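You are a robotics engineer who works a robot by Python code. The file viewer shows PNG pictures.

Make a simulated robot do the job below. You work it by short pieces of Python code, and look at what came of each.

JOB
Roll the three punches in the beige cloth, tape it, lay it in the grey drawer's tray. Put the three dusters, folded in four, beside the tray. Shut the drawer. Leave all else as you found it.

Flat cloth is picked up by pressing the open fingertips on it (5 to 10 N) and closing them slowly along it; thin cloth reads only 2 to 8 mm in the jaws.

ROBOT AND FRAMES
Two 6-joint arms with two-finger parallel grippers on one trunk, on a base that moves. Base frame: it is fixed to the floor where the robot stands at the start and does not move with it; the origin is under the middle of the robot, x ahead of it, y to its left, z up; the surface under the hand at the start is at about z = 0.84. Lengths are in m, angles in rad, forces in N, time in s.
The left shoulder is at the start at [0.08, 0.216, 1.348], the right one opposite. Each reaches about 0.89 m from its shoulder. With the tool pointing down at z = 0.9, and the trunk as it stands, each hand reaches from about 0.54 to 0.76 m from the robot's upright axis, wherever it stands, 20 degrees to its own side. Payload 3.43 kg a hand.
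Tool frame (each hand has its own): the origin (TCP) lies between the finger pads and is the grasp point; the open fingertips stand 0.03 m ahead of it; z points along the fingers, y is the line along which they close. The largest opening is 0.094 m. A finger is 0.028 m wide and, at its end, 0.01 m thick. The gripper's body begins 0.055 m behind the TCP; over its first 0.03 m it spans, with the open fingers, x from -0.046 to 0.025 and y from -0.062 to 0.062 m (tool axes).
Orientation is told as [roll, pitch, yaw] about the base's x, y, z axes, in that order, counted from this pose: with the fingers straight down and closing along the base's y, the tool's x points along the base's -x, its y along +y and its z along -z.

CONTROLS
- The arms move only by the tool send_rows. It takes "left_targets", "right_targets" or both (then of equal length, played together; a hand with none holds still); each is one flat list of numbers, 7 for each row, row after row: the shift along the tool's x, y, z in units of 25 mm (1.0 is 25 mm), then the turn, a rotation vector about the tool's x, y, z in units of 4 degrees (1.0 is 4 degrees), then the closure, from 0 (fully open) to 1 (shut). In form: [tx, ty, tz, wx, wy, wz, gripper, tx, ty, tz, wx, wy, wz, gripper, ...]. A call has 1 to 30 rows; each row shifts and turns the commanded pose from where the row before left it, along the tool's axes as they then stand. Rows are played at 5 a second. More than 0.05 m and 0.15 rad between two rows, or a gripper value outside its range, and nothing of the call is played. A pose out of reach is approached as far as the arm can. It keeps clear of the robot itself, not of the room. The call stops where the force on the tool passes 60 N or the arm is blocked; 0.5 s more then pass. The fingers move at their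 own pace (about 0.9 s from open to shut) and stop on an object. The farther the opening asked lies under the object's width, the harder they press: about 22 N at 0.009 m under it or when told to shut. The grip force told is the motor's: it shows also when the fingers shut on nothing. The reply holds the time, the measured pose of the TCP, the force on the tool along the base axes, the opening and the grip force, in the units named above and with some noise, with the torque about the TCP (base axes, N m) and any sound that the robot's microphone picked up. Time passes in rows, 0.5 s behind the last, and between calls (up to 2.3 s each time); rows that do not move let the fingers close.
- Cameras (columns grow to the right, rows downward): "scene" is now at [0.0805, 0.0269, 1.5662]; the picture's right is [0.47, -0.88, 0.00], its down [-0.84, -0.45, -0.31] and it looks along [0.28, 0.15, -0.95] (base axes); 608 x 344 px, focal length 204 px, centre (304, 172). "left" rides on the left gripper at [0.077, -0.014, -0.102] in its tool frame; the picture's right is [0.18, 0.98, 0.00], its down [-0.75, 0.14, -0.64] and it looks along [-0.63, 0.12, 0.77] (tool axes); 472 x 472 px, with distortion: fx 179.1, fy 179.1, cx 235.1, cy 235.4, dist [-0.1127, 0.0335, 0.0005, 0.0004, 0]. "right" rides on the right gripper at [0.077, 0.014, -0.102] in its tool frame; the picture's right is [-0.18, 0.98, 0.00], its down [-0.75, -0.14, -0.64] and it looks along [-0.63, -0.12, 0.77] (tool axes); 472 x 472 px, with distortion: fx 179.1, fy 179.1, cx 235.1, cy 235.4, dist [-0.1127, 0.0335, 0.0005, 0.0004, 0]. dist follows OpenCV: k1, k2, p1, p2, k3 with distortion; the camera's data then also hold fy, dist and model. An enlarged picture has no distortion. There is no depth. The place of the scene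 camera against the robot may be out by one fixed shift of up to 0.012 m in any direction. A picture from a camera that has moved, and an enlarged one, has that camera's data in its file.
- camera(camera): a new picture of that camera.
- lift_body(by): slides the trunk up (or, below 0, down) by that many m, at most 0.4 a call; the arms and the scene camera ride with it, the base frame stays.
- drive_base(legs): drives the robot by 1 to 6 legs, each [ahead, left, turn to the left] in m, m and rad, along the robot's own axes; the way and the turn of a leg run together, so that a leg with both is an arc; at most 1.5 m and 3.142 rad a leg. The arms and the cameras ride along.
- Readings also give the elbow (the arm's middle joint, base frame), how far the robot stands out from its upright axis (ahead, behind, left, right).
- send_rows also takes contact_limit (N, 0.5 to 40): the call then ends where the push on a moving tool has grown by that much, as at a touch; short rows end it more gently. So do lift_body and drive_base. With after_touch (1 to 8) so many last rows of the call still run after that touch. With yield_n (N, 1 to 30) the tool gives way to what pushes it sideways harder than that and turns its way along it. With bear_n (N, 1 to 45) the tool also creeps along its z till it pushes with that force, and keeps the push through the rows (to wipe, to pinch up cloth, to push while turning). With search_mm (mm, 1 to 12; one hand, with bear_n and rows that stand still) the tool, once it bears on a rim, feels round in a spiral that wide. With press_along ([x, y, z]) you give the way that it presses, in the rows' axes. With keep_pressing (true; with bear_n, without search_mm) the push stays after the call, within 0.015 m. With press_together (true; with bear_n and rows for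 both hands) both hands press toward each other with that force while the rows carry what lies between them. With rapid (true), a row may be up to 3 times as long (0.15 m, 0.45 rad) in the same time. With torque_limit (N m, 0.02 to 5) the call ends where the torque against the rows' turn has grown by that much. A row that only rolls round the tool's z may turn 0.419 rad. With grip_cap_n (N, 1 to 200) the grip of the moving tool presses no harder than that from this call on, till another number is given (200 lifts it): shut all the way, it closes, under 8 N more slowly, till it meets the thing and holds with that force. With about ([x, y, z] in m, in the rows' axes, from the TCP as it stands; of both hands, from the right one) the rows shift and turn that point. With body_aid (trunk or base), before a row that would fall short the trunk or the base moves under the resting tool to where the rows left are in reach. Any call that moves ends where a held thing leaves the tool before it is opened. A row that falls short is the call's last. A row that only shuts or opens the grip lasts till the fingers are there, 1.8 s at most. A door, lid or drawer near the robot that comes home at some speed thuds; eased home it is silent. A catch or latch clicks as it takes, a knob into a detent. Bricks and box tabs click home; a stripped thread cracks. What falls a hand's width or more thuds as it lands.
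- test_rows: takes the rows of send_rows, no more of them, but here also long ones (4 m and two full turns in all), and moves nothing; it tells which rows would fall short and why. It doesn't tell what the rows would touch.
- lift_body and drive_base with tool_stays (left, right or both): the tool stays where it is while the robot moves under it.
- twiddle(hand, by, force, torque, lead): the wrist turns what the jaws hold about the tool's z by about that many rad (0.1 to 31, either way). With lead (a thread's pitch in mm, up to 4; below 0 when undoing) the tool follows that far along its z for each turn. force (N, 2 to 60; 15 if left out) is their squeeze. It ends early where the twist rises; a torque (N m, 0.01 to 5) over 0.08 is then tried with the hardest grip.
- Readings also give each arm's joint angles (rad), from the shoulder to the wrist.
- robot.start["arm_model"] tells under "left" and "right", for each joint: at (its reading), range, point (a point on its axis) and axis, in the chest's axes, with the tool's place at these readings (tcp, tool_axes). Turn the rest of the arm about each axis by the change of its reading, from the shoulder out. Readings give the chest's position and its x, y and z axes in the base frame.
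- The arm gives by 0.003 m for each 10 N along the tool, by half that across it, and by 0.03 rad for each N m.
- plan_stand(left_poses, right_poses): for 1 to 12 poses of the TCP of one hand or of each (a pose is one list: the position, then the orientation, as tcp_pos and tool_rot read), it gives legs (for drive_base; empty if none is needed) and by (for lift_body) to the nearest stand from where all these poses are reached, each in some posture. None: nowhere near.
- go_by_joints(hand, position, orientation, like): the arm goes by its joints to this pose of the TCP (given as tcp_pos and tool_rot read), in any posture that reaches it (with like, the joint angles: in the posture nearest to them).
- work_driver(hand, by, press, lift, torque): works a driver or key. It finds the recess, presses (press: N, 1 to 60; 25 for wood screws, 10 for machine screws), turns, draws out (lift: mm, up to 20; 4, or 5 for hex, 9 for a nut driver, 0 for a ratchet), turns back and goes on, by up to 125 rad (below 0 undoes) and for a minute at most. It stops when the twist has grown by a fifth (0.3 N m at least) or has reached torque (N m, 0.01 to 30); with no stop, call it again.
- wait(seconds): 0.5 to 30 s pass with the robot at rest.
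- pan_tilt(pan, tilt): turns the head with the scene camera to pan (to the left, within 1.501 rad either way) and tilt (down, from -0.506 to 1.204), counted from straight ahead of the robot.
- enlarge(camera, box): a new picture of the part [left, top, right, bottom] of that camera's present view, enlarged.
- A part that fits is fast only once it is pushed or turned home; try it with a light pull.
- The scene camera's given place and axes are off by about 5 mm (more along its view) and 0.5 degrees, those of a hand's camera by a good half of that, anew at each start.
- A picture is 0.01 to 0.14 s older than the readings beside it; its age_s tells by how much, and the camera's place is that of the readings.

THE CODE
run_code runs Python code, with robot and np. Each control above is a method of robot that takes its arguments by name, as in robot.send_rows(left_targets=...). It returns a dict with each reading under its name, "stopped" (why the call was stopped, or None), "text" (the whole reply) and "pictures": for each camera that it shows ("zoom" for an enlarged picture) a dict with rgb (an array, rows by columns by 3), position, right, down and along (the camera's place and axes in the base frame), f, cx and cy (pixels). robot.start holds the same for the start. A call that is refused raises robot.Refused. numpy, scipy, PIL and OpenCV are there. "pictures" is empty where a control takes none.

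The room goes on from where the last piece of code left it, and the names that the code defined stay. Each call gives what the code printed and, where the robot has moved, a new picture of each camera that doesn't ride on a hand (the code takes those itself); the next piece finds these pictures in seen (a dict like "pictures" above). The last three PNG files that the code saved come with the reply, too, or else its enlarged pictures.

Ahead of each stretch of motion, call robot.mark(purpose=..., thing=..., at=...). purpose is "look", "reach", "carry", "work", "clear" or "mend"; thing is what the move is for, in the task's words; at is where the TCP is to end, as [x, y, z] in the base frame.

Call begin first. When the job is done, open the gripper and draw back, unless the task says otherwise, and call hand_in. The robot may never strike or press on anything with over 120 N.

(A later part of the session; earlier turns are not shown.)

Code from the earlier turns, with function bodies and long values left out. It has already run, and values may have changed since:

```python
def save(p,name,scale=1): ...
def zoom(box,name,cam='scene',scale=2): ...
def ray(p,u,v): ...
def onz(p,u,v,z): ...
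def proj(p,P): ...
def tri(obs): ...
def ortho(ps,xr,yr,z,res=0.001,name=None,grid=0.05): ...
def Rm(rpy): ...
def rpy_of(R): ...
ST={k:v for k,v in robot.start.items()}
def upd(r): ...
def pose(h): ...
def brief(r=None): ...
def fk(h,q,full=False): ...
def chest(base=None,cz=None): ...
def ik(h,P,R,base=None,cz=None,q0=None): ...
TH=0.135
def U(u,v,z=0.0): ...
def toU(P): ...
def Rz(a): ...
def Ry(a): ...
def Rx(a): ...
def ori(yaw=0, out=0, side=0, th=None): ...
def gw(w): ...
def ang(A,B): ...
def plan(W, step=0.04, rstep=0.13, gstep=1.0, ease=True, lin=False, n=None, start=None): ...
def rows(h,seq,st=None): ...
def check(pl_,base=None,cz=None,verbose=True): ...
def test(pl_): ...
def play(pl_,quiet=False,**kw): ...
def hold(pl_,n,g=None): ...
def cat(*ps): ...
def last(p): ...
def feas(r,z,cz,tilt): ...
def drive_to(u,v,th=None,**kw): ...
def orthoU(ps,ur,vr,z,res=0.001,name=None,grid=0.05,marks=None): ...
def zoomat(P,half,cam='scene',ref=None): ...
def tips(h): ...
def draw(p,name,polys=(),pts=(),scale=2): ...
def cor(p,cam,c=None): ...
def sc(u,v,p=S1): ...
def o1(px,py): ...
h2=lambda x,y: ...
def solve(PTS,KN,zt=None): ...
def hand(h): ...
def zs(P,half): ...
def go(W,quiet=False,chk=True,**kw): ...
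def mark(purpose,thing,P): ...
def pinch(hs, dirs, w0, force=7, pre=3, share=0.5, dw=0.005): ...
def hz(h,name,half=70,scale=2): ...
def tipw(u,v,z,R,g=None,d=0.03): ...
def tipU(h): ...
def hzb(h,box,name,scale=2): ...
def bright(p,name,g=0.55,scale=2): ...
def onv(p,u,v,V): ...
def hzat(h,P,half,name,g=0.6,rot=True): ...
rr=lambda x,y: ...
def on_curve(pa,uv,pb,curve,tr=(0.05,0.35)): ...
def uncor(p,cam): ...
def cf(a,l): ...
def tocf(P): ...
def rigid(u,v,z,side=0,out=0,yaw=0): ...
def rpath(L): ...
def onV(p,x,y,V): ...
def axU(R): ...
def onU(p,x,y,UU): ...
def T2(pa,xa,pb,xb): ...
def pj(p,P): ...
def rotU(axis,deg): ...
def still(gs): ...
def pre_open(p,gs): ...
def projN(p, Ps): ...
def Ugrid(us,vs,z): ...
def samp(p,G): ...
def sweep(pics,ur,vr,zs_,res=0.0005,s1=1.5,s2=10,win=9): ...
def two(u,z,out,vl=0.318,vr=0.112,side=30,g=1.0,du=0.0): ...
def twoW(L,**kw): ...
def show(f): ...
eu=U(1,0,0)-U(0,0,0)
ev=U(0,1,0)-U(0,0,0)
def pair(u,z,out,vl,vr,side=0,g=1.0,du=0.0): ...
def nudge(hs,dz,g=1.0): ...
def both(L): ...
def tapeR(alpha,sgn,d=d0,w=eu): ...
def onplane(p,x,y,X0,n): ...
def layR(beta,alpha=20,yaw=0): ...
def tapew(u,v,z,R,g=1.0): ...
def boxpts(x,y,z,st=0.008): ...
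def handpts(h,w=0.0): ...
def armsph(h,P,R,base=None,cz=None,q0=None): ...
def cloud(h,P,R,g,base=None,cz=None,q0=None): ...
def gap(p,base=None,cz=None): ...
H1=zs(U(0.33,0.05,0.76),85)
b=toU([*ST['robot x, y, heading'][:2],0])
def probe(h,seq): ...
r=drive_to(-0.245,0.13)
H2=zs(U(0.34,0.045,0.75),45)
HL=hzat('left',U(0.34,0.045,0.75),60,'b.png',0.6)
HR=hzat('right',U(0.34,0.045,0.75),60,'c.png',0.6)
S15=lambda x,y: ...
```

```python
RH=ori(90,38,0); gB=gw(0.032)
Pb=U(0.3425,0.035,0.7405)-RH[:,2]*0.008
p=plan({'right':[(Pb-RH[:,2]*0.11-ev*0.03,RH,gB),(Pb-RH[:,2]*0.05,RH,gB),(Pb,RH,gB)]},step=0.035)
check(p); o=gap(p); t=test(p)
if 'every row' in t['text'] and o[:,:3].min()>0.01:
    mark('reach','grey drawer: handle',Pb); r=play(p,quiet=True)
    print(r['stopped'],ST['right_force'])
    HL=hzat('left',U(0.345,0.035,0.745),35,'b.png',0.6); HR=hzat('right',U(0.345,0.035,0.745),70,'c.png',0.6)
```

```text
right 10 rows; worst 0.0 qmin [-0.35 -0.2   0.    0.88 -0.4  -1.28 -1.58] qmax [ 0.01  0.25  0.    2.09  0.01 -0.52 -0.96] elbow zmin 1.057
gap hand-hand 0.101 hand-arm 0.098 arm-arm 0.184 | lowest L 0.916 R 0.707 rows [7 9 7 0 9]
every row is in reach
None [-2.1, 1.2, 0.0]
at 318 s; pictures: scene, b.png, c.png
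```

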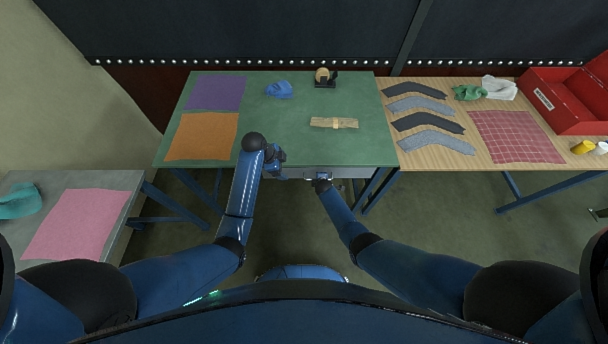

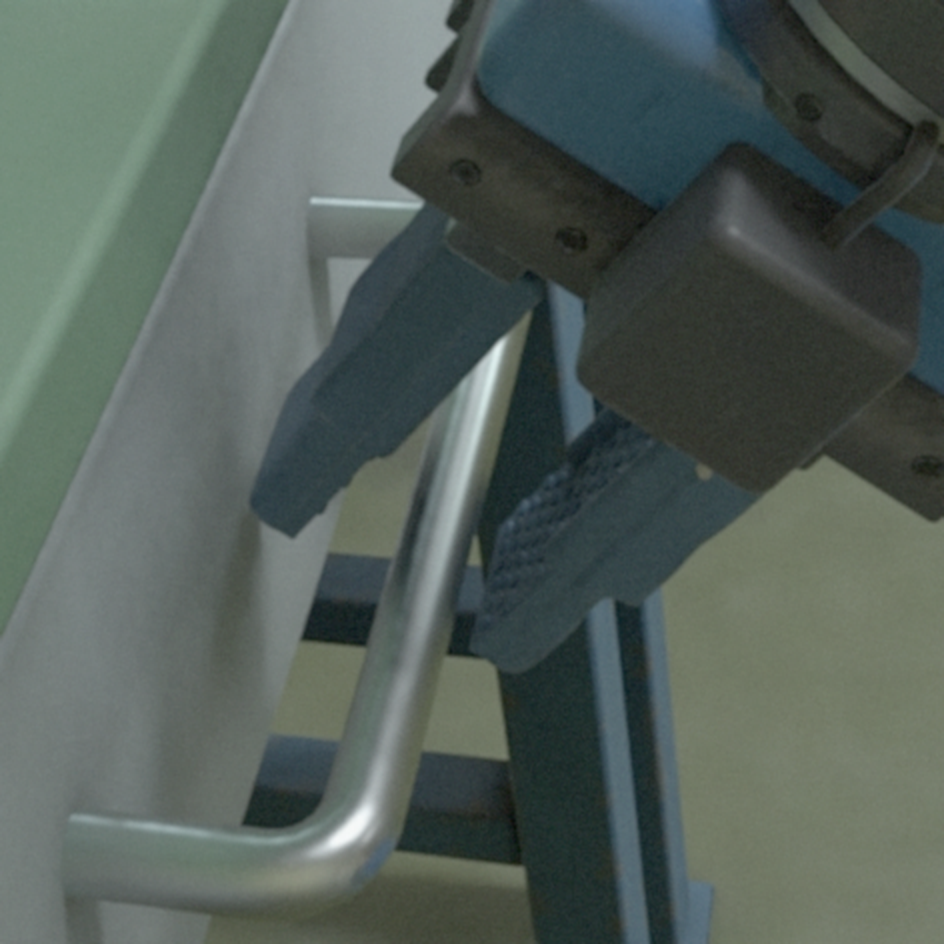

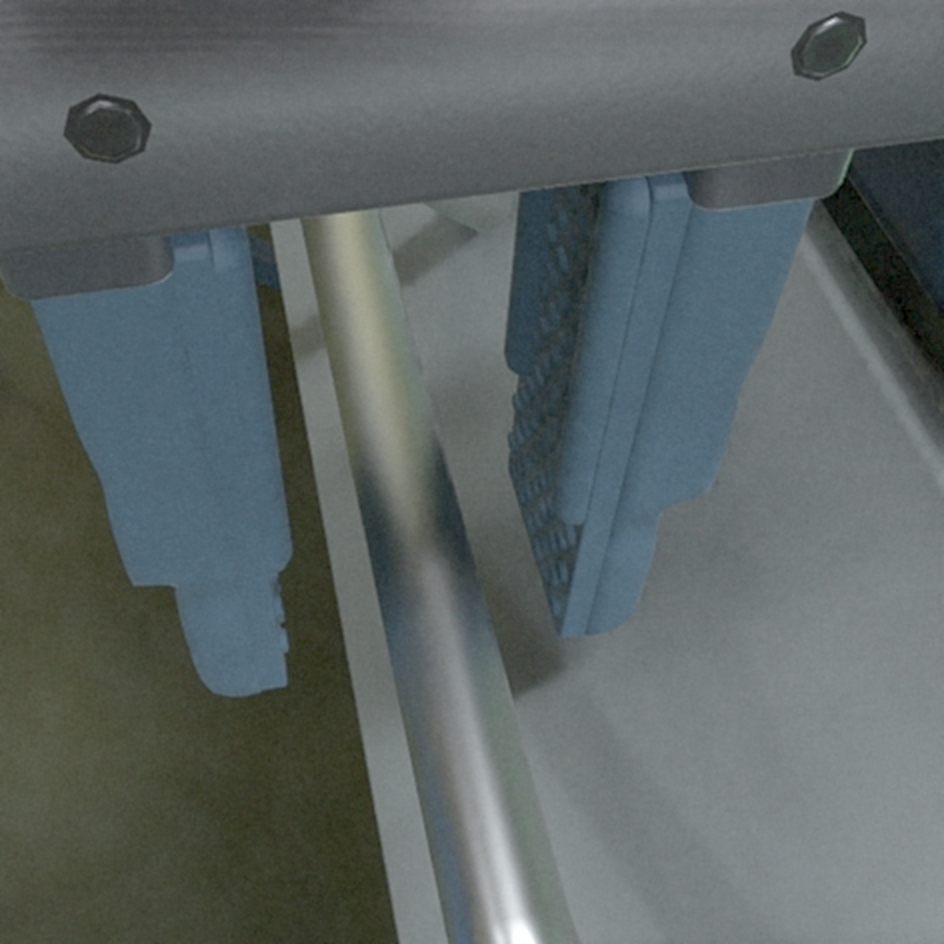

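```python
mark('work','grey drawer: pull it open',Pb-eu*0.22)
play(still({'right':1.0}),quiet=True); print(ST['right_width'],ST['right_force'])
P,R=pose('right')
p=plan({'right':[(P-eu*0.006,R,1.0)]},n=1); p=cat(p,plan({'right':[(P-eu*0.22,R,1.0)]},step=0.022,start=last(p)))
check(p); t=test(p)
if 'every row' in t['text']:
    r=play(p,yield_n=10)
    print(tipU('right'),toU(pose('right')[0]))
    D1=zs(U(0.26,0.06,0.72),90); bright(D1,'a.png',0.7,1.5)
    pl_=hand('left'); q=dict(pl_); q['rgb']=np.rot90(np.asarray(pl_['rgb']),2); bright(q,'b.png',0.7)
```

```text
0.012 [-0.7, 2.2, 2.2]
right 12 rows; worst 0.0 qmin [-0.69 -0.33  0.    0.94 -0.62 -0.73 -0.98] qmax [-0.33  0.21  0.    1.51 -0.39 -0.54 -0.52] elbow zmin 1.057
every row is in reach
t=322.2 stop=None base=[-0.2573, 0.0927, 0.131] chestz=1.4208
 left: p=[0.2598, 0.2414, 0.9595] rot=[0.208, -0.333, -1.433] F=[0.8, 3.0, 0.0] w=0.0852 g=0.2 q=[-0.169, 0.199, 0.0, 1.728, 0.284, -1.651, -1.299]
 right: p=[0.1098, 0.0485, 0.75] rot=[-0.665, 0.014, 1.71] F=[3.1, -5.5, 5.5] w=0.012 g=22.5 q=[-0.682, -0.326, 0.0, 1.51, -0.623, -0.742, -0.529]
  | right joints allow a turn about the tool's z of: [3.491, -2.443]
[0.134 0.033 0.726] [0.115 0.033 0.75 ]
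at 322 s; pictures: scene, a.png, b.png
```

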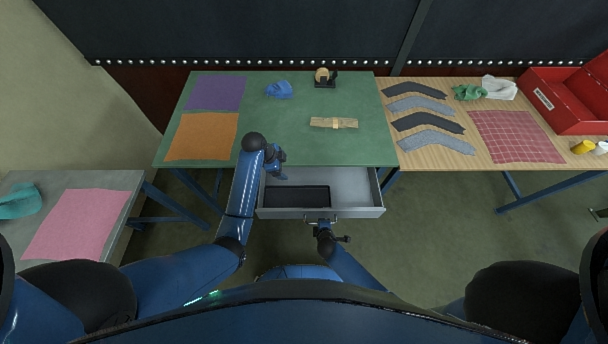

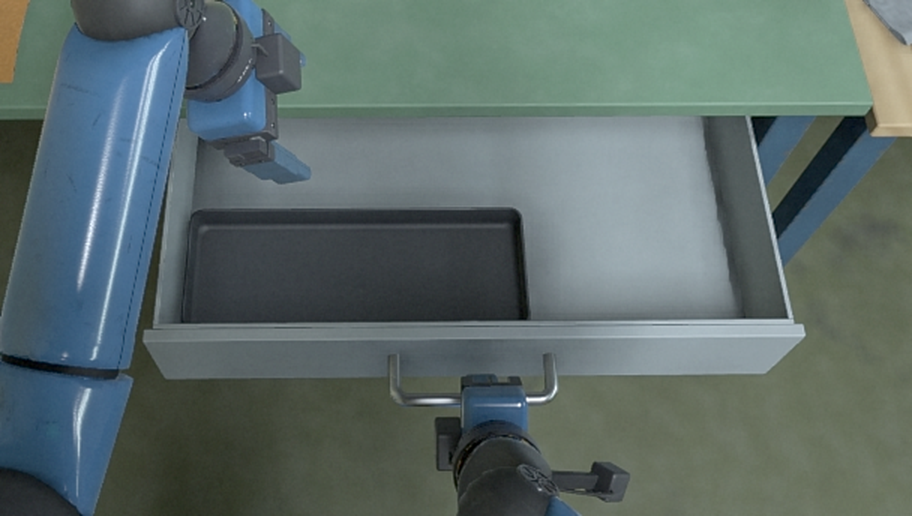

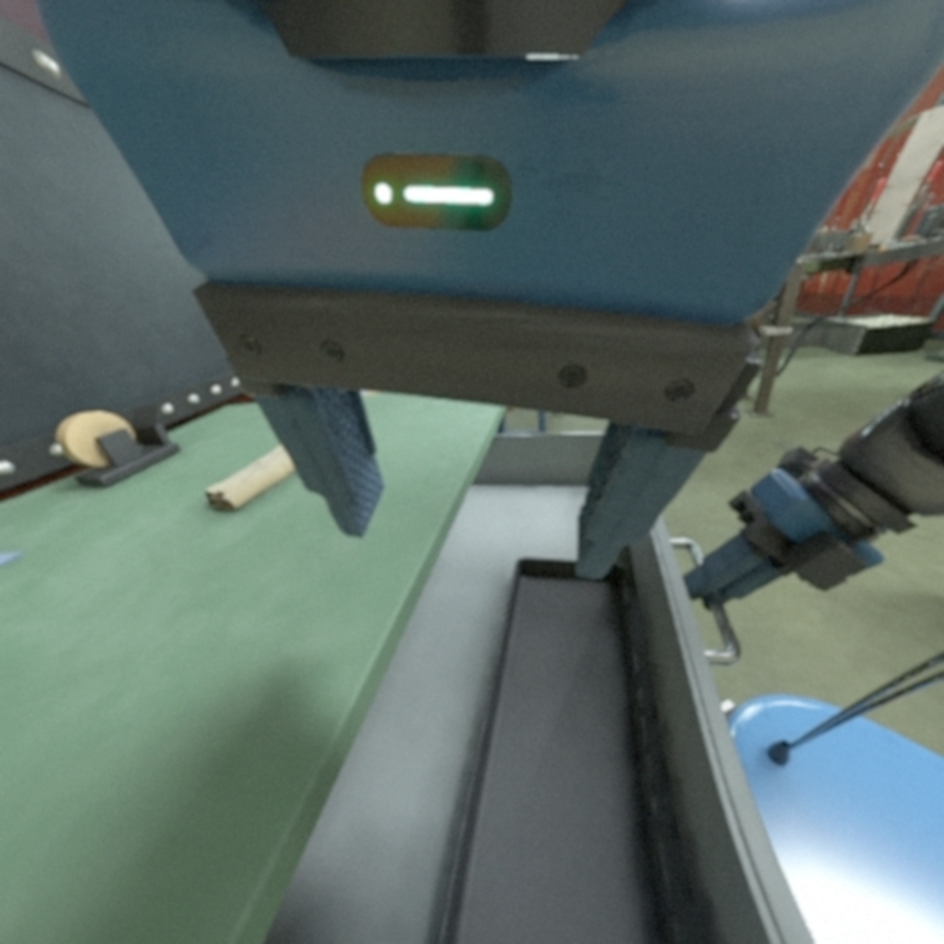

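```python
DL1=hzat('left',U(0.25,-0.02,0.70),70,'b.png',0.55)
DL2=hzat('left',U(0.25,0.26,0.70),90,'c.png',0.55)
D2=zs(U(0.25,0.06,0.72),72); bright(D2,'a.png',0.55,2)
```

```text
at 322 s; pictures: b.png, c.png, a.png
```

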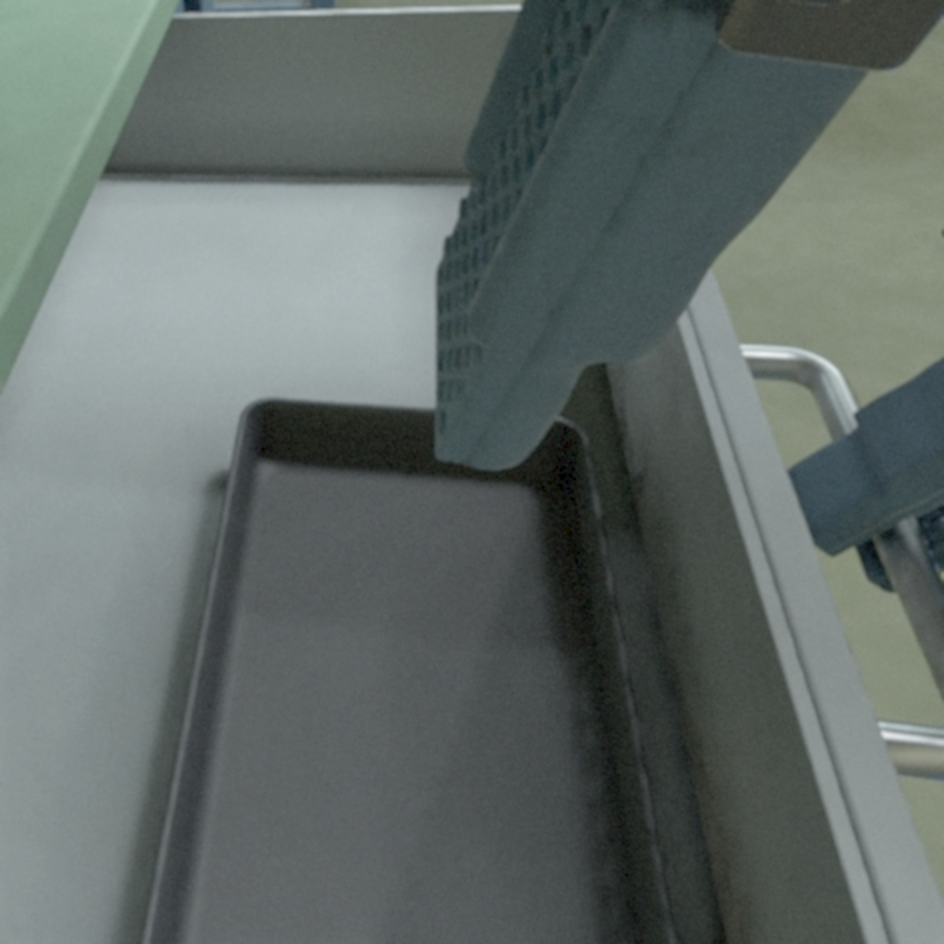

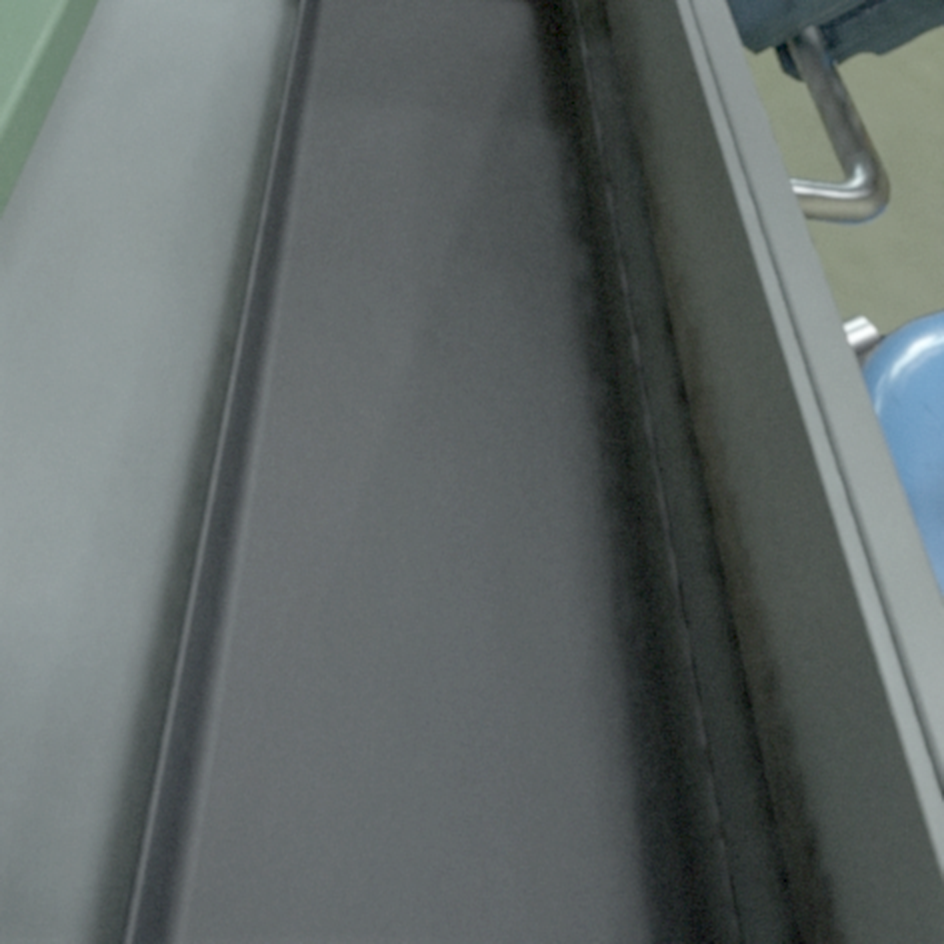

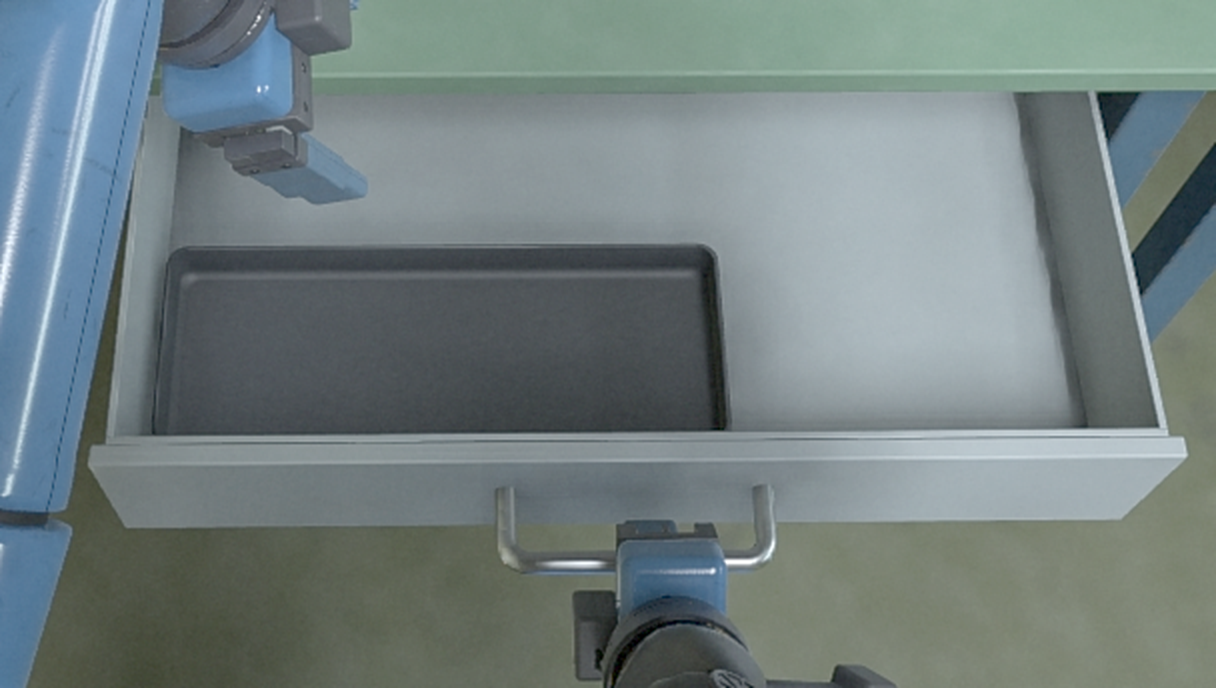

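```python
S2=lambda x,y:(x/2,y/2)
for nm,obs in [('tray rim far-right',[(DL1,*rr(250,404)),(D2,*S2(712,248))]),('tray floor far-right',[(DL1,*rr(263,463)),(D2,*S2(698,274))])]:
    X,e=tri(obs); print(nm,toU(X).round(4),np.round(e,4))
for z in (0.68,0.69,0.70,0.715,0.725):
    print(z,'rim',[toU(onz(DL1,*rr(x,y),z))[:2].round(3).tolist() for x,y in [(240,420),(150,930),(586,440),(668,920),(400,405)]],'scene',[toU(onz(D2,*S2(x,y),z))[:2].round(3).tolist() for x,y in [(450,244),(166,265),(720,270),(731,425)]])
for z in (0.67,0.68,0.69,0.70):
    print(z,'floor/right wall',toU(onz(DL1,*rr(300,180),z)).round(3),toU(onz(D2,*S2(1050,260),z)).round(3),'left wall',toU(onz(D2,*S2(174,200),z)).round(3),'front wall floor',toU(onz(DL1,*rr(690,720),z)).round(3))
for z in (0.78,0.79,0.80,0.81):
    print(z,'right wall top',toU(onz(DL1,*rr(350,14),z)).round(3),toU(onz(D2,*S2(1125,260),z)).round(3),'front inner top',toU(onz(DL1,*rr(770,600),z)).round(3),toU(onz(D2,*S2(640,432),z)).round(3),'left',toU(onz(D2,*S2(120,300),z)).round(3),'front corners',toU(onz(D2,*S2(90,462),z)).round(3),toU(onz(D2,*S2(1186,452),z)).round(3))
```

```text
tray rim far-right [ 0.322 -0.016  0.714] [0.001 0.001]
tray floor far-right [ 0.317 -0.01   0.688] [0.001 0.001]
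0.68 rim [[0.333, -0.042], [0.329, 0.157], [0.195, -0.045], [0.194, 0.129], [0.267, -0.058]] scene [[0.34, 0.143], [0.325, 0.319], [0.322, -0.025], [0.221, -0.024]]
0.69 rim [[0.33, -0.031], [0.327, 0.161], [0.197, -0.035], [0.195, 0.134], [0.267, -0.047]] scene [[0.335, 0.143], [0.32, 0.317], [0.317, -0.023], [0.217, -0.023]]
0.7 rim [[0.328, -0.021], [0.324, 0.166], [0.199, -0.025], [0.197, 0.14], [0.266, -0.036]] scene [[0.33, 0.143], [0.315, 0.315], [0.313, -0.022], [0.214, -0.021]]
0.715 rim [[0.325, -0.006], [0.321, 0.172], [0.201, -0.009], [0.2, 0.147], [0.266, -0.02]] scene [[0.323, 0.143], [0.308, 0.312], [0.306, -0.019], [0.208, -0.019]]
0.725 rim [[0.322, 0.004], [0.319, 0.177], [0.203, 0.001], [0.202, 0.153], [0.265, -0.01]] scene [[0.318, 0.142], [0.303, 0.31], [0.301, -0.018], [0.204, -0.017]]
0.67 floor/right wall [ 0.329 -0.251  0.67 ] [ 0.334 -0.235  0.67 ] left wall [0.376 0.32  0.67 ] front wall floor [0.176 0.063 0.67 ]
0.68 floor/right wall [ 0.327 -0.235  0.68 ] [ 0.33  -0.231  0.68 ] left wall [0.37  0.318 0.68 ] front wall floor [0.178 0.07  0.68 ]
0.69 floor/right wall [ 0.324 -0.219  0.69 ] [ 0.325 -0.228  0.69 ] left wall [0.365 0.316 0.69 ] front wall floor [0.18  0.077 0.69 ]
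0.7 floor/right wall [ 0.322 -0.203  0.7  ] [ 0.32  -0.224  0.7  ] left wall [0.36  0.314 0.7  ] front wall floor [0.183 0.084 0.7  ]
0.78 right wall top [ 0.296 -0.24   0.78 ] [ 0.281 -0.237  0.78 ] front inner top [0.178 0.106 0.78 ] [0.18 0.04 0.78] left [0.256 0.322 0.78 ] front corners [0.163 0.328 0.78 ] [ 0.169 -0.248  0.78 ]
0.79 right wall top [ 0.294 -0.217  0.79 ] [ 0.277 -0.233  0.79 ] front inner top [0.181 0.114 0.79 ] [0.177 0.04  0.79 ] left [0.251 0.32  0.79 ] front corners [0.16  0.325 0.79 ] [ 0.166 -0.244  0.79 ]
0.8 right wall top [ 0.292 -0.194  0.8  ] [ 0.272 -0.228  0.8  ] front inner top [0.184 0.122 0.8  ] [0.173 0.041 0.8  ] left [0.247 0.317 0.8  ] front corners [0.157 0.323 0.8  ] [ 0.162 -0.24   0.8  ]
0.81 right wall top [ 0.291 -0.172  0.81 ] [ 0.267 -0.224  0.81 ] front inner top [0.187 0.131 0.81 ] [0.169 0.042 0.81 ] left [0.242 0.315 0.81 ] front corners [0.153 0.321 0.81 ] [ 0.159 -0.235  0.81 ]
at 322 s; pictures: none, as the robot has not moved
```

```python
pr_=hand('right'); q=dict(pr_); q['rgb']=np.rot90(np.asarray(pr_['rgb']),2); bright(q,'c.png',0.55)
G1=zs(U(0.3,0.85,0.3),90); bright(G1,'a.png',0.55,2)
for side,rv in ((75,0.0),):
  for z in (0.82,0.76):
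    Rk=ori(90,0,side); b=toU([*ST['robot x, y, heading'][:2],0])
    seq=[(U(b[0]+a,b[1]+rv,z),Rk,1.0) for a in (0.3,0.2,0.16,0.13,0.10,0.07,0.04)]
    print(z,probe('right',seq)[:420])
```

```text
0.82 right hand would fall short: row 4, 5, 6, 7 (row 4: the arm would meet the robot's body; short by 0.009 m and 0.0 rad; no clear posture reaches the last pose from here; it does with the base -0.1 m ahead and 0.0 to the left; with body_aid the robot looks for a place from which the rows are in reach)
0.76 right hand would fall short: row 4, 5, 6, 7 (row 4: the arm would meet the robot's body; short by 0.009 m and 0.0 rad; no clear posture reaches the last pose from here; it does with the base -0.1 m ahead and 0.0 to the left; with body_aid the robot looks for a place from which the rows are in reach)
at 322 s; pictures: scene, c.png, a.png
```

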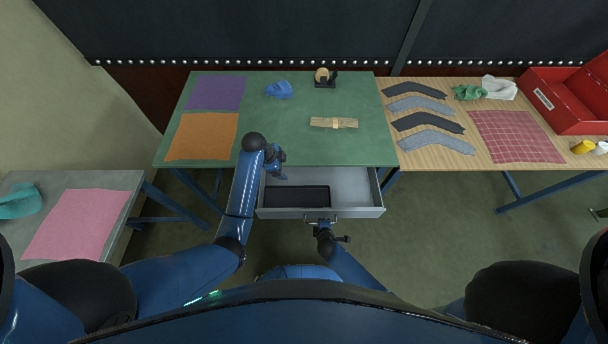

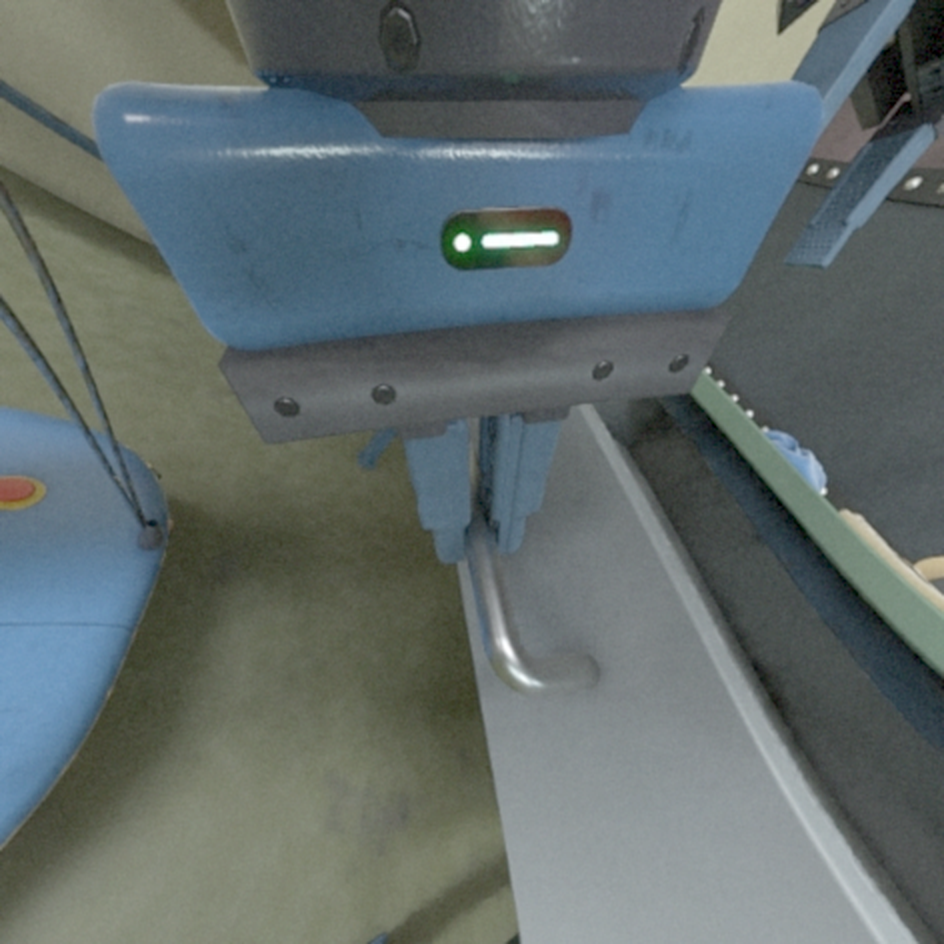

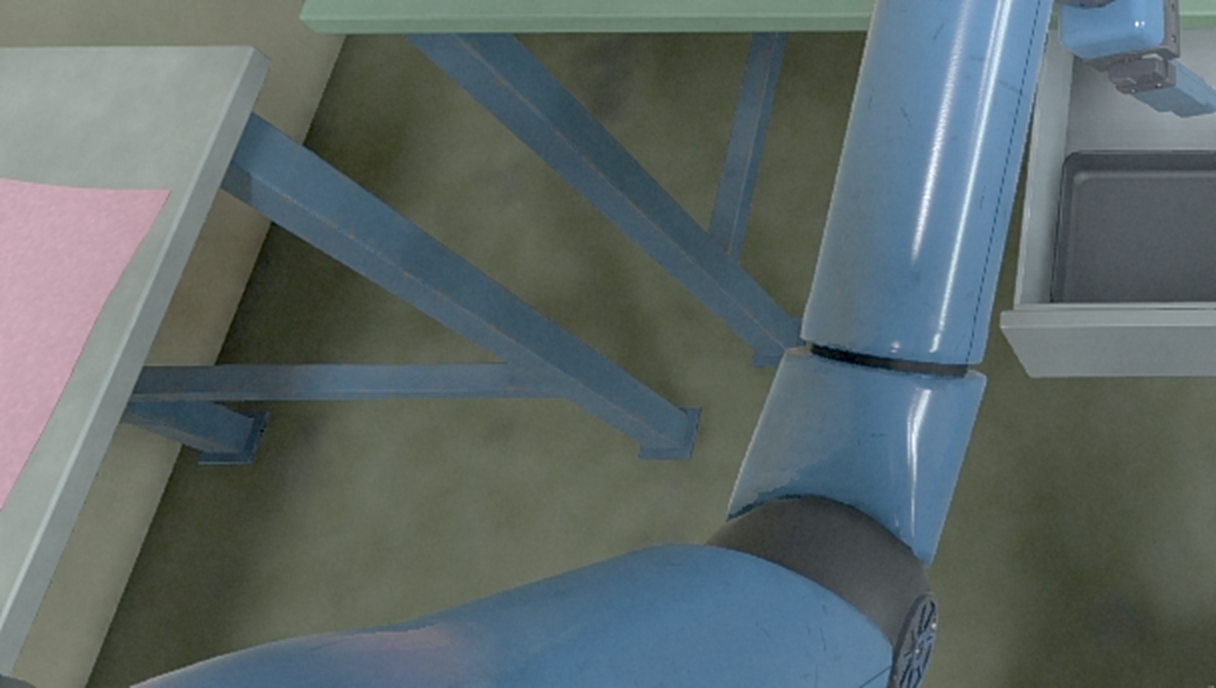

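```python
b=toU([*ST['robot x, y, heading'][:2],0])
K,e=tri([(pr_,*rr(150,537)),(pl_,*rr(780,752))]); print('knob rel',(toU(K)-b).round(3),e)
def plane(p,a,c):
    o,d1=ray(p,*a); _,d2=ray(p,*c); return np.cross(d1,d2)
for a in [(0,185),(0,300)]:
    for c in [(943,658),(943,675)]:
        dline=np.cross(plane(pr_,rr(150,537),rr(*a)),plane(pl_,rr(780,752),rr(*c))); dline/=dline[2]
        print(a,c,[(toU(K+dline*(z-K[2]))-b).round(3).tolist() for z in (0.68,0.8)])
for nm,x,y,z in [('main foot near-left',752,365,0),('main foot near-right',778,365,0),('side foot nr',691,458,0),('side foot far-right',700,408,0),('side foot nl',640,458,0),('side top far-right',256,47,0.84),('side top edge',0,620,0.84),('main top corner',303,12,0.84)]:
    print(nm,toU(onz(G1,x/2,y/2,z)).round(3))
sc=cor(robot.camera(camera='scene')['pictures']['scene'],'scene')
orthoU([sc],(0.3,1.1),(-0.35,0.9),0.841,0.001,'a.png',0.1)
```

```text
knob rel [ 0.263 -0.036  0.551] [0.013638276747175574, 0.01363827674717557]
(0, 185) (943, 658) [[0.233, -0.034, 0.68], [0.206, -0.033, 0.8]]
(0, 185) (943, 675) [[0.231, -0.031, 0.68], [0.202, -0.025, 0.8]]
(0, 300) (943, 658) [[0.225, -0.04, 0.68], [0.19, -0.043, 0.8]]
(0, 300) (943, 675) [[0.222, -0.036, 0.68], [0.184, -0.036, 0.8]]
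main foot near-left [0.381 0.808 0.   ]
main foot near-right [0.381 0.776 0.   ]
side foot nr [0.269 0.856 0.   ]
side foot far-right [0.329 0.859 0.   ]
side foot nl [0.269 0.916 0.   ]
side top far-right [0.335 0.834 0.84 ]
side top edge [-0.024  0.834  0.84 ]
main top corner [0.363 0.813 0.84 ]
at 322 s; pictures: a.png
```

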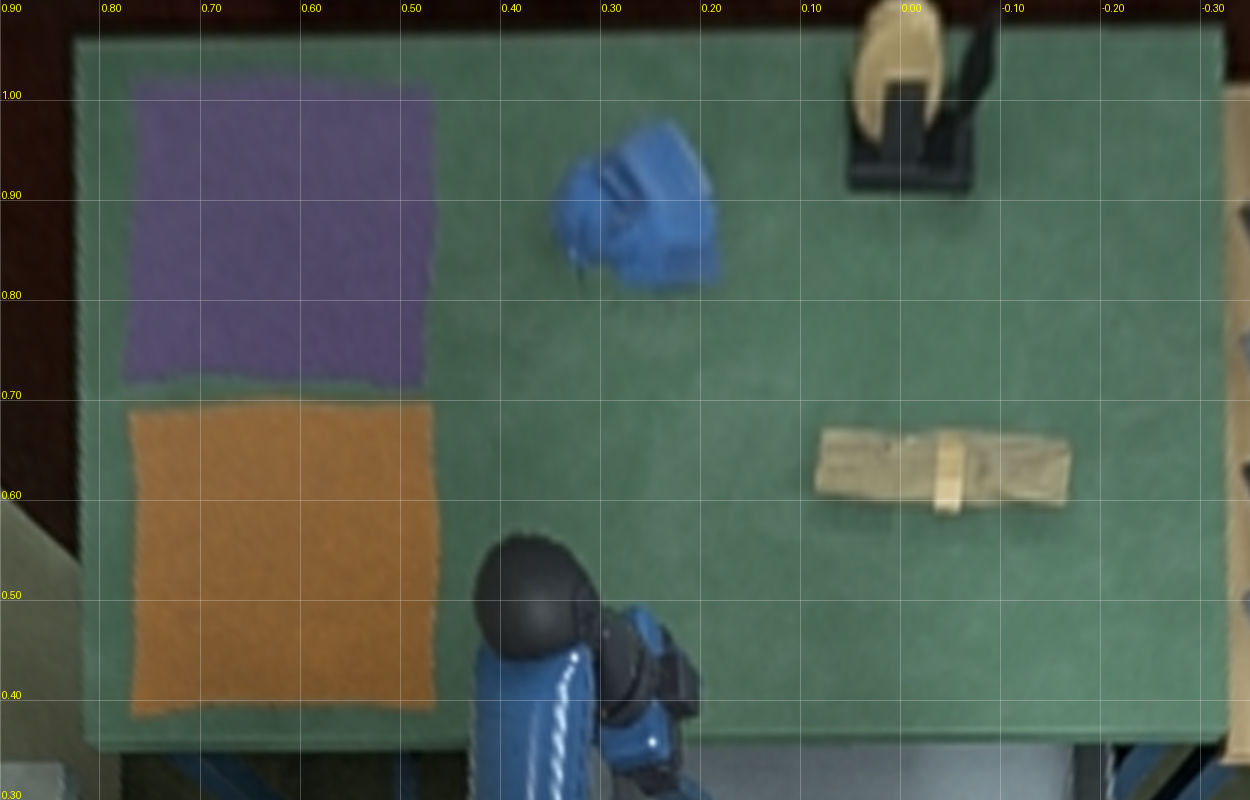

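```python
for bu,bv,cz,out in [(-0.03,0.03,1.4207,0),(-0.03,0.03,1.4207,5),(-0.03,0.0,1.4207,4),(-0.04,0.03,1.36,0),(-0.04,0.03,1.36,4),(-0.05,0.03,1.33,3)]:
    bb=U(bu,bv); base=[bb[0],bb[1],TH]; o=[]
    for (u,v,z) in [(0.615,-0.048,0.848),(0.60,-0.048,0.9),(0.228,0.146,0.92),(0.228,0.146,0.697)]:
        for h,s in (('left',1),('right',-1)):
            Rk=ori(-90*s,out,-19*s); q,e,el=ik(h,tipw(u,v+s*0.036,z,Rk)[0],Rk,base,cz,np.array([0,0.3,0,1.3,0.3,-1.6,-1.2]))
            o.append((round(e,3),round(q[3],2),round(q[5],2)))
    print((bu,bv,cz,out),[tuple(float(y) for y in x) for x in o])
```

```text
(-0.03, 0.03, 1.4207, 0) [(0.004, 0.22, -1.06), (0.0, 0.68, -1.38), (0.0, 0.84, -1.44), (0.0, 1.05, -1.61), (0.0, 2.36, -1.88), (0.0, 2.13, -1.69), (0.0, 1.58, -1.24), (0.0, 1.36, -1.0)]
(-0.03, 0.03, 1.4207, 5) [(0.0, 0.57, -1.15), (0.0, 0.86, -1.36), (0.0, 0.98, -1.41), (0.0, 1.16, -1.57), (0.0, 2.39, -1.76), (0.0, 2.16, -1.63), (0.0, 1.6, -1.13), (0.0, 1.39, -0.92)]
(-0.03, 0.0, 1.4207, 4) [(0.0, 0.64, -1.21), (0.0, 0.81, -1.34), (0.0, 1.02, -1.46), (0.0, 1.13, -1.56), (0.0, 2.38, -1.85), (0.0, 2.09, -1.64), (0.0, 1.59, -1.22), (0.0, 1.32, -0.93)]
(-0.04, 0.03, 1.36, 0) [(0.0, 0.63, -1.37), (0.0, 0.9, -1.57), (0.0, 0.98, -1.6), (0.0, 1.16, -1.77), (0.012, 2.51, -2.01), (0.0, 2.25, -1.9), (0.0, 1.81, -1.42), (0.0, 1.6, -1.2)]
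(-0.04, 0.03, 1.36, 4) [(0.0, 0.8, -1.37), (0.0, 1.02, -1.55), (0.0, 1.09, -1.58), (0.0, 1.26, -1.73), (0.001, 2.53, -2.01), (0.0, 2.28, -1.85), (0.0, 1.83, -1.33), (0.0, 1.63, -1.14)]
(-0.05, 0.03, 1.33, 3) [(0.0, 0.8, -1.44), (0.0, 1.02, -1.62), (0.0, 1.07, -1.64), (0.0, 1.25, -1.8), (0.021, 2.57, -2.01), (0.0, 2.31, -1.97), (0.0, 1.92, -1.44), (0.0, 1.72, -1.25)]
at 322 s; pictures: none, as the robot has not moved
```

```python
P,R=pose('right')
p=plan({'right':[(P-eu*0.03,R,1.0)]},step=0.015)
mark('work','grey drawer: pull it open',p['right'][-1][0]); r=play(p,yield_n=10)
print(toU(pose('right')[0]))
if not r['stopped'] and abs(ST['right_force'][0])<15:
    P,R=pose('right'); HANDLE_OPEN=toU(P).copy()
    b=toU([*ST['robot x, y, heading'][:2],0]); du,dv=-0.03-b[0],0.02-b[1]
    RLg=ori(-90,5,-19); RRg=ori(90,5,19); gO=gw(0.088)
    Pl,Rl_=pose('left')
    p0={'right':[(P,R,gB)],'left':[(Pl,Rl_,gO)]}
    W={'right':[(P-R[:,2]*0.05,R,gB),tipw(0.12,0.0,0.87,ori(90,30,5),gw(0.05)),tipw(0.26,-0.02,0.925,ori(90,15,14),gO),tipw(0.60-du,-0.125-dv,0.925,RRg,gO)],
       'left':[(Pl,Rl_,gO),tipw(0.32,0.18,0.93,ori(-90,10,-19),gO),tipw(0.35,0.16,0.93,ori(-90,7,-19),gO),tipw(0.60-du,0.03-dv,0.925,RLg,gO)]}
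    p=cat(p0,plan(W,step=0.04,start=last(p0)))
    check(p); o=gap(p); t=test(p)
```

```text
t=323.2 stop=None base=[-0.2572, 0.0927, 0.131] chestz=1.4208
 left: p=[0.2598, 0.2417, 0.9593] rot=[0.208, -0.333, -1.433] F=[0.8, 2.5, -0.5] w=0.0852 g=0.0 q=[-0.169, 0.199, 0.0, 1.728, 0.284, -1.651, -1.299]
 right: p=[0.0806, 0.0442, 0.75] rot=[-0.665, 0.014, 1.71] F=[3.3, -6.3, 3.9] w=0.012 g=22.4 q=[-0.785, -0.38, 0.0, 1.546, -0.675, -0.787, -0.401]
  | right joints allow a turn about the tool's z of: [3.316, -2.618]
[0.086 0.033 0.75 ]
right 14 rows; worst 0.0 qmin [-0.92 -0.54  0.    1.24 -0.68 -1.7  -1.52] qmax [ 0.01  0.52  0.    2.16  0.33 -0.79 -0.34] elbow zmin 1.057
left 14 rows; worst 0.0 qmin [-0.24  0.19  0.    1.16  0.28 -1.66 -1.3 ] qmax [-0.17  0.56  0.    1.74  0.3  -1.55 -1.29] elbow zmin 1.072
gap hand-hand 0.125 hand-arm 0.169 arm-arm 0.188 | lowest L 0.916 R 0.710 rows [13 13 13 13  0]
every row is in reach
at 323 s; pictures: scene
```

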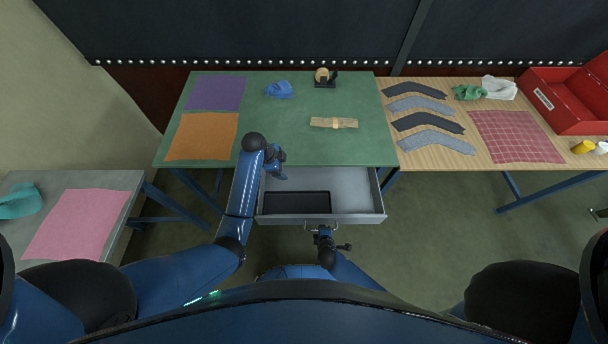

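```python
OPEN=0.25
def boxes():
    f=0.383-OPEN
    return {'table':((0.365,1.07),(-0.32,0.82),(0.81,0.84)),'front':((f,f+0.017),(-0.243,0.326),(0.675,0.803)),
     'rwall':((f,0.9),(-0.237,-0.229),(0.675,0.783)),'lwall':((f,0.9),(0.316,0.324),(0.675,0.783)),'floor':((f,0.9),(-0.237,0.324),(0.675,0.684)),
     'trayN':((f+0.036,f+0.04),(-0.02,0.312),(0.684,0.715)),'trayF':((f+0.159,f+0.163),(-0.02,0.312),(0.684,0.715)),'trayR':((f+0.036,f+0.163),(-0.021,-0.016),(0.684,0.715)),
     'bar':((f-0.047,f-0.035),(-0.03,0.12),(0.734,0.746)),'disp':((0.895,0.985),(-0.08,0.06),(0.84,0.935)),'side':((-0.7,0.337),(0.83,1.5),(0.8,0.85))}
def bdist(X,B):
    lo=np.array([b_[0] for b_ in B]); hi=np.array([b_[1] for b_ in B]); d=np.maximum(lo-X,X-hi)
    return np.linalg.norm(np.maximum(d,0),axis=1)+np.minimum(d.max(1),0)
def clear(p,base=None,cz=None,lim=0.03):
    out={}
    for h,s in p.items():
        q=None
        for i,(P,R,g) in enumerate(s):
            H,S,q=cloud(h,P,R,g,base,cz,q); H=toU(H); Sc=toU(S[:,:3])
            for k,B in boxes().items():
                d=min(bdist(H,B).min(),(bdist(Sc,B)-S[:,3]).min())
                if d<out.get((h,k),(lim,0))[0]: out[(h,k)]=(round(float(d),4),i)
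    print('near:',out); return out
c=clear(p)
if all(v[0]>0.003 for v in c.values()):
    mark('clear','grey drawer: handle',p['right'][-1][0]); play(p,quiet=True)
    mark('reach','taped roll',U(0.615,-0.085,0.88)); r=drive_to(-0.03,0.02); brief(r)
    print(tipU('left'),tipU('right'),toU([*ST['robot x, y, heading'][:2],0]))
    zl=hzat('left',U(0.615,-0.045,0.85),90,'b.png',0.6); zr=hzat('right',U(0.615,-0.045,0.85),90,'c.png',0.6)
    ps=zs(U(0.62,-0.045,0.86),35); bright(ps,'a.png',0.7,1.5)
```

```text
near: {('right', 'front'): (0.0082, 0), ('right', 'bar'): (0.0065, 0)}
t=330.9 stop=None base=[-0.0358, 0.0151, 0.14] chestz=1.4208
 left: p=[0.5867, 0.1252, 0.9515] rot=[0.087, -0.332, -1.433] F=[0.3, 2.8, -1.3] w=0.088 g=0.1 q=[-0.234, 0.574, 0.0, 1.14, 0.3, -1.545, -1.306]
 right: p=[0.6121, -0.0458, 0.9487] rot=[-0.077, -0.342, 1.716] F=[-1.3, -1.4, 0.5] w=0.0872 g=0.0 q=[0.007, 0.538, 0.0, 1.194, 0.342, -1.648, -1.529]
[0.601 0.035 0.923] [ 0.603 -0.118  0.921] [-0.033  0.02   0.   ]
at 331 s; pictures: scene, b.png, c.png, a.png
```

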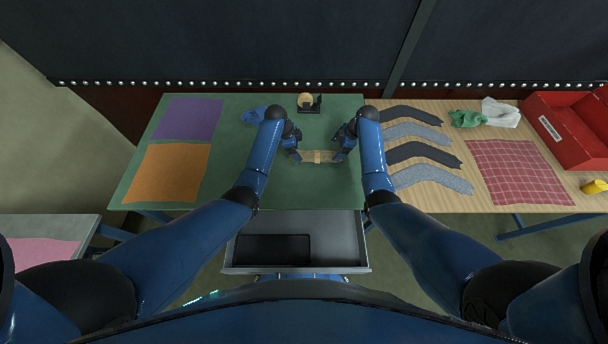

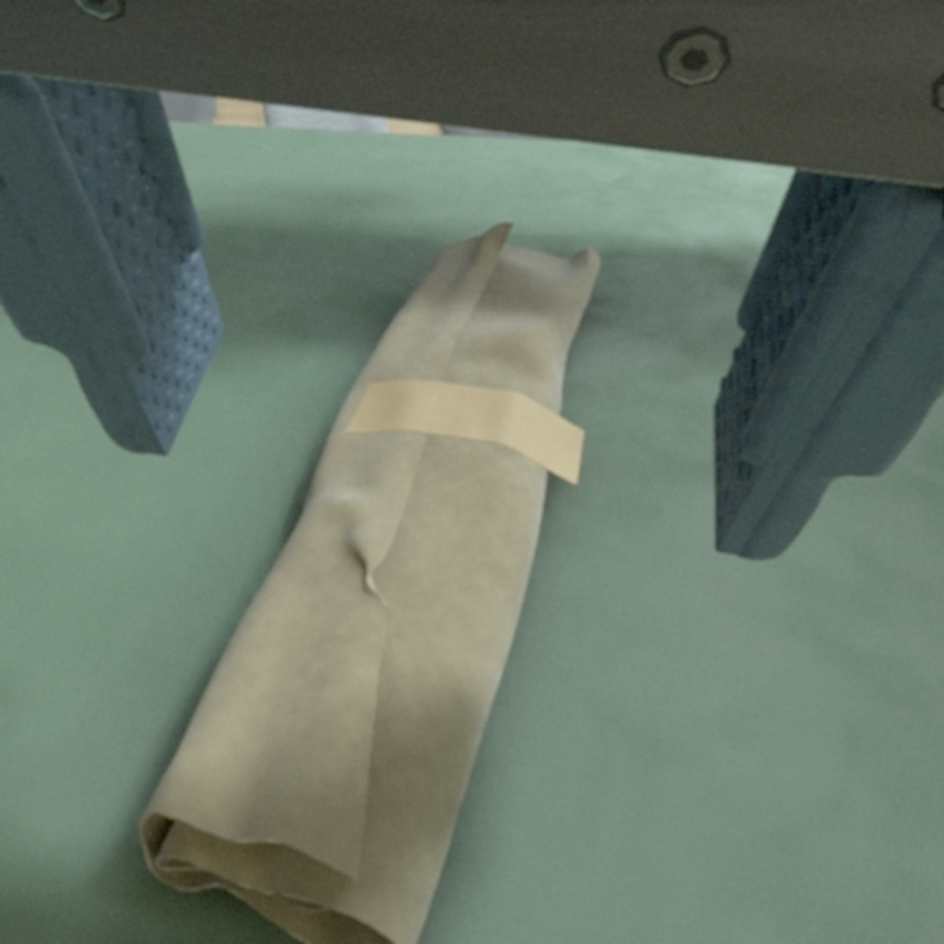

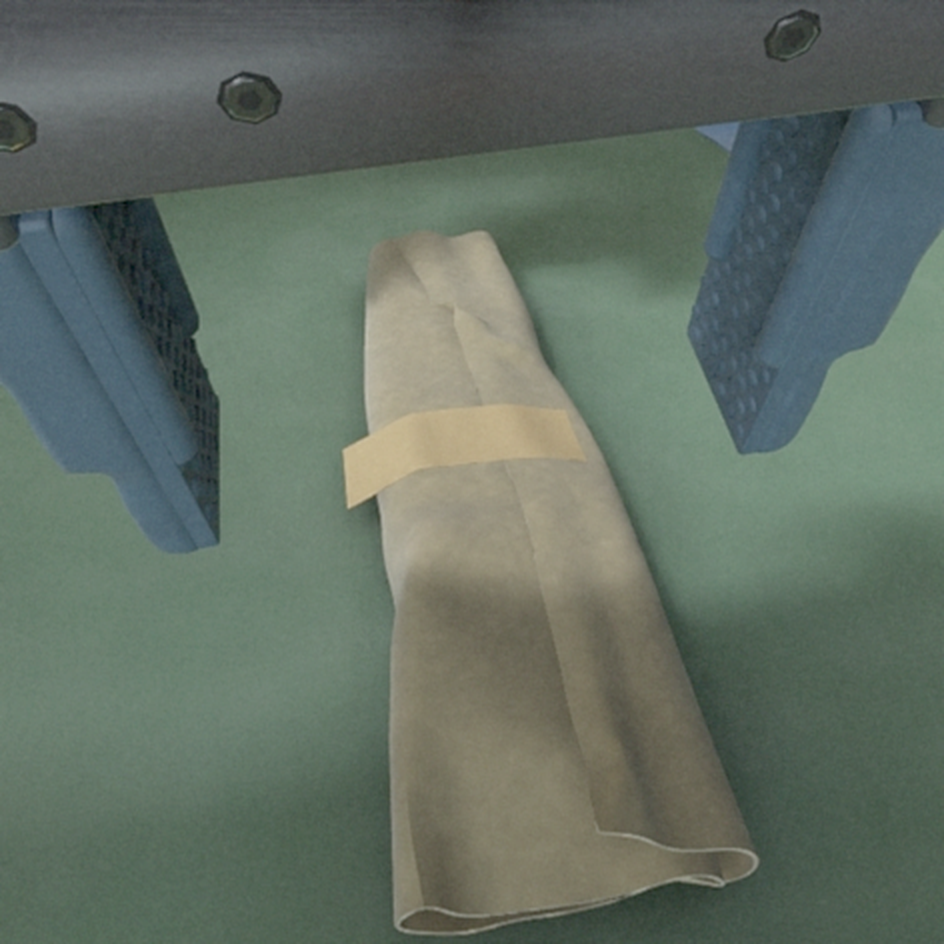

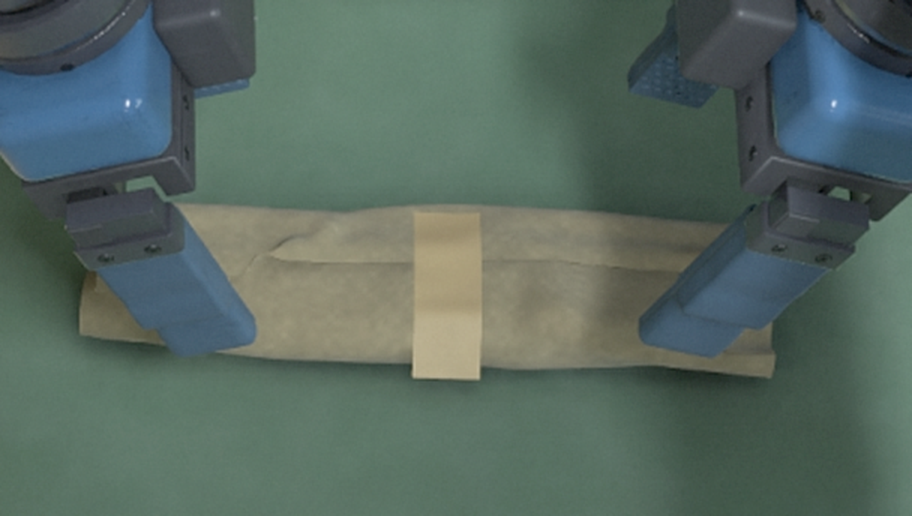

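```python
for nm,a,c in [('tape near-left',(577,484),(344,450)),('tape near-right',(584,431),(348,508)),('tape far-left',(346,431),(566,409)),('tape far-right',(368,382),(586,459))]:
    X,e=tri([(zl,*rr(*a)),(zr,*rr(*c))]); print(nm,toU(X).round(4),np.round(e,4))
for p_,pts in [(zl,[(305,510),(330,440),(380,345),(530,590),(548,490),(563,380)]),(zr,[(365,380),(383,530),(394,610),(555,375),(610,475),(650,565)])]:
    print([toU(onz(p_,*rr(x,y),0.849))[:2].round(3).tolist() for x,y in pts])
```

```text
tape near-left [ 0.581 -0.035  0.85 ] [0. 0.]
tape near-right [ 0.58  -0.059  0.849] [0. 0.]
tape far-left [ 0.647 -0.037  0.857] [0. 0.]
tape far-right [ 0.647 -0.06   0.857] [0.001 0.001]
[[0.652, -0.012], [0.655, -0.042], [0.654, -0.093], [0.589, 0.003], [0.588, -0.032], [0.589, -0.084]]
[[0.589, -0.0], [0.588, -0.069], [0.588, -0.095], [0.652, -0.009], [0.654, -0.059], [0.653, -0.093]]
at 331 s; pictures: none, as the robot has not moved
```

```python
cz=1.372
RLg=ori(-90,0,-19); RRg=ori(90,0,19)
def bothT(L,sp=0.036):
    # (u,v,z,out) of the middle between the two fingertip centres; rigid pair
    return {'left':[tipw(u,v+sp,z,rotU('v',-o)@RLg,g) for u,v,z,o,g in L],'right':[tipw(u,v-sp,z,rotU('v',-o)@RRg,g) for u,v,z,o,g in L]}
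print(toU((rotU('v',-10)@RLg)[:,2]))
L=[(0.6205,-0.047,0.847,0,1),(0.61,-0.04,0.87,0,1),(0.40,0.08,0.872,0,1),(0.30,0.13,0.868,0,1),(0.25,0.146,0.83,0,1),(0.236,0.146,0.696,0,1)]
W=bothT(L); st={h:W[h][0] for h in W}
p=plan({h:W[h][1:] for h in W},step=0.03,start=st)
check(p,cz=cz); clear(p,cz=cz); o=gap(p,cz=cz)
for h in W: print(ik(h,*W[h][0][:2],None,cz)[0].round(2))
```

```text
[ 0.164 -0.326 -0.931]
left 21 rows; worst 0.0 qmin [-0.29 -0.44  0.    0.77  0.32 -1.92 -1.76] qmax [ 0.12  0.76  0.    2.21  0.35 -1.4  -1.27] elbow zmin 1.008
right 21 rows; worst 0.0 qmin [-0.88 -0.15  0.    0.97  0.21 -1.78 -1.49] qmax [-0.07  0.65  0.    2.    0.33 -1.15 -0.7 ] elbow zmin 1.008
near: {('left', 'table'): (0.0199, 0), ('left', 'front'): (0.024, 20), ('left', 'lwall'): (0.0002, 20), ('left', 'floor'): (0.0074, 20), ('right', 'table'): (0.0199, 0), ('right', 'front'): (0.024, 20), ('right', 'floor'): (0.0074, 20)}
gap hand-hand 0.046 hand-arm 0.091 arm-arm 0.105 | lowest L 0.691 R 0.691 rows [12 11 11 20 20]
[-0.29  0.83  0.    0.59  0.33 -1.33 -1.35]
[-0.06  0.68  0.    0.86  0.33 -1.52 -1.52]
at 331 s; pictures: none, as the robot has not moved
```

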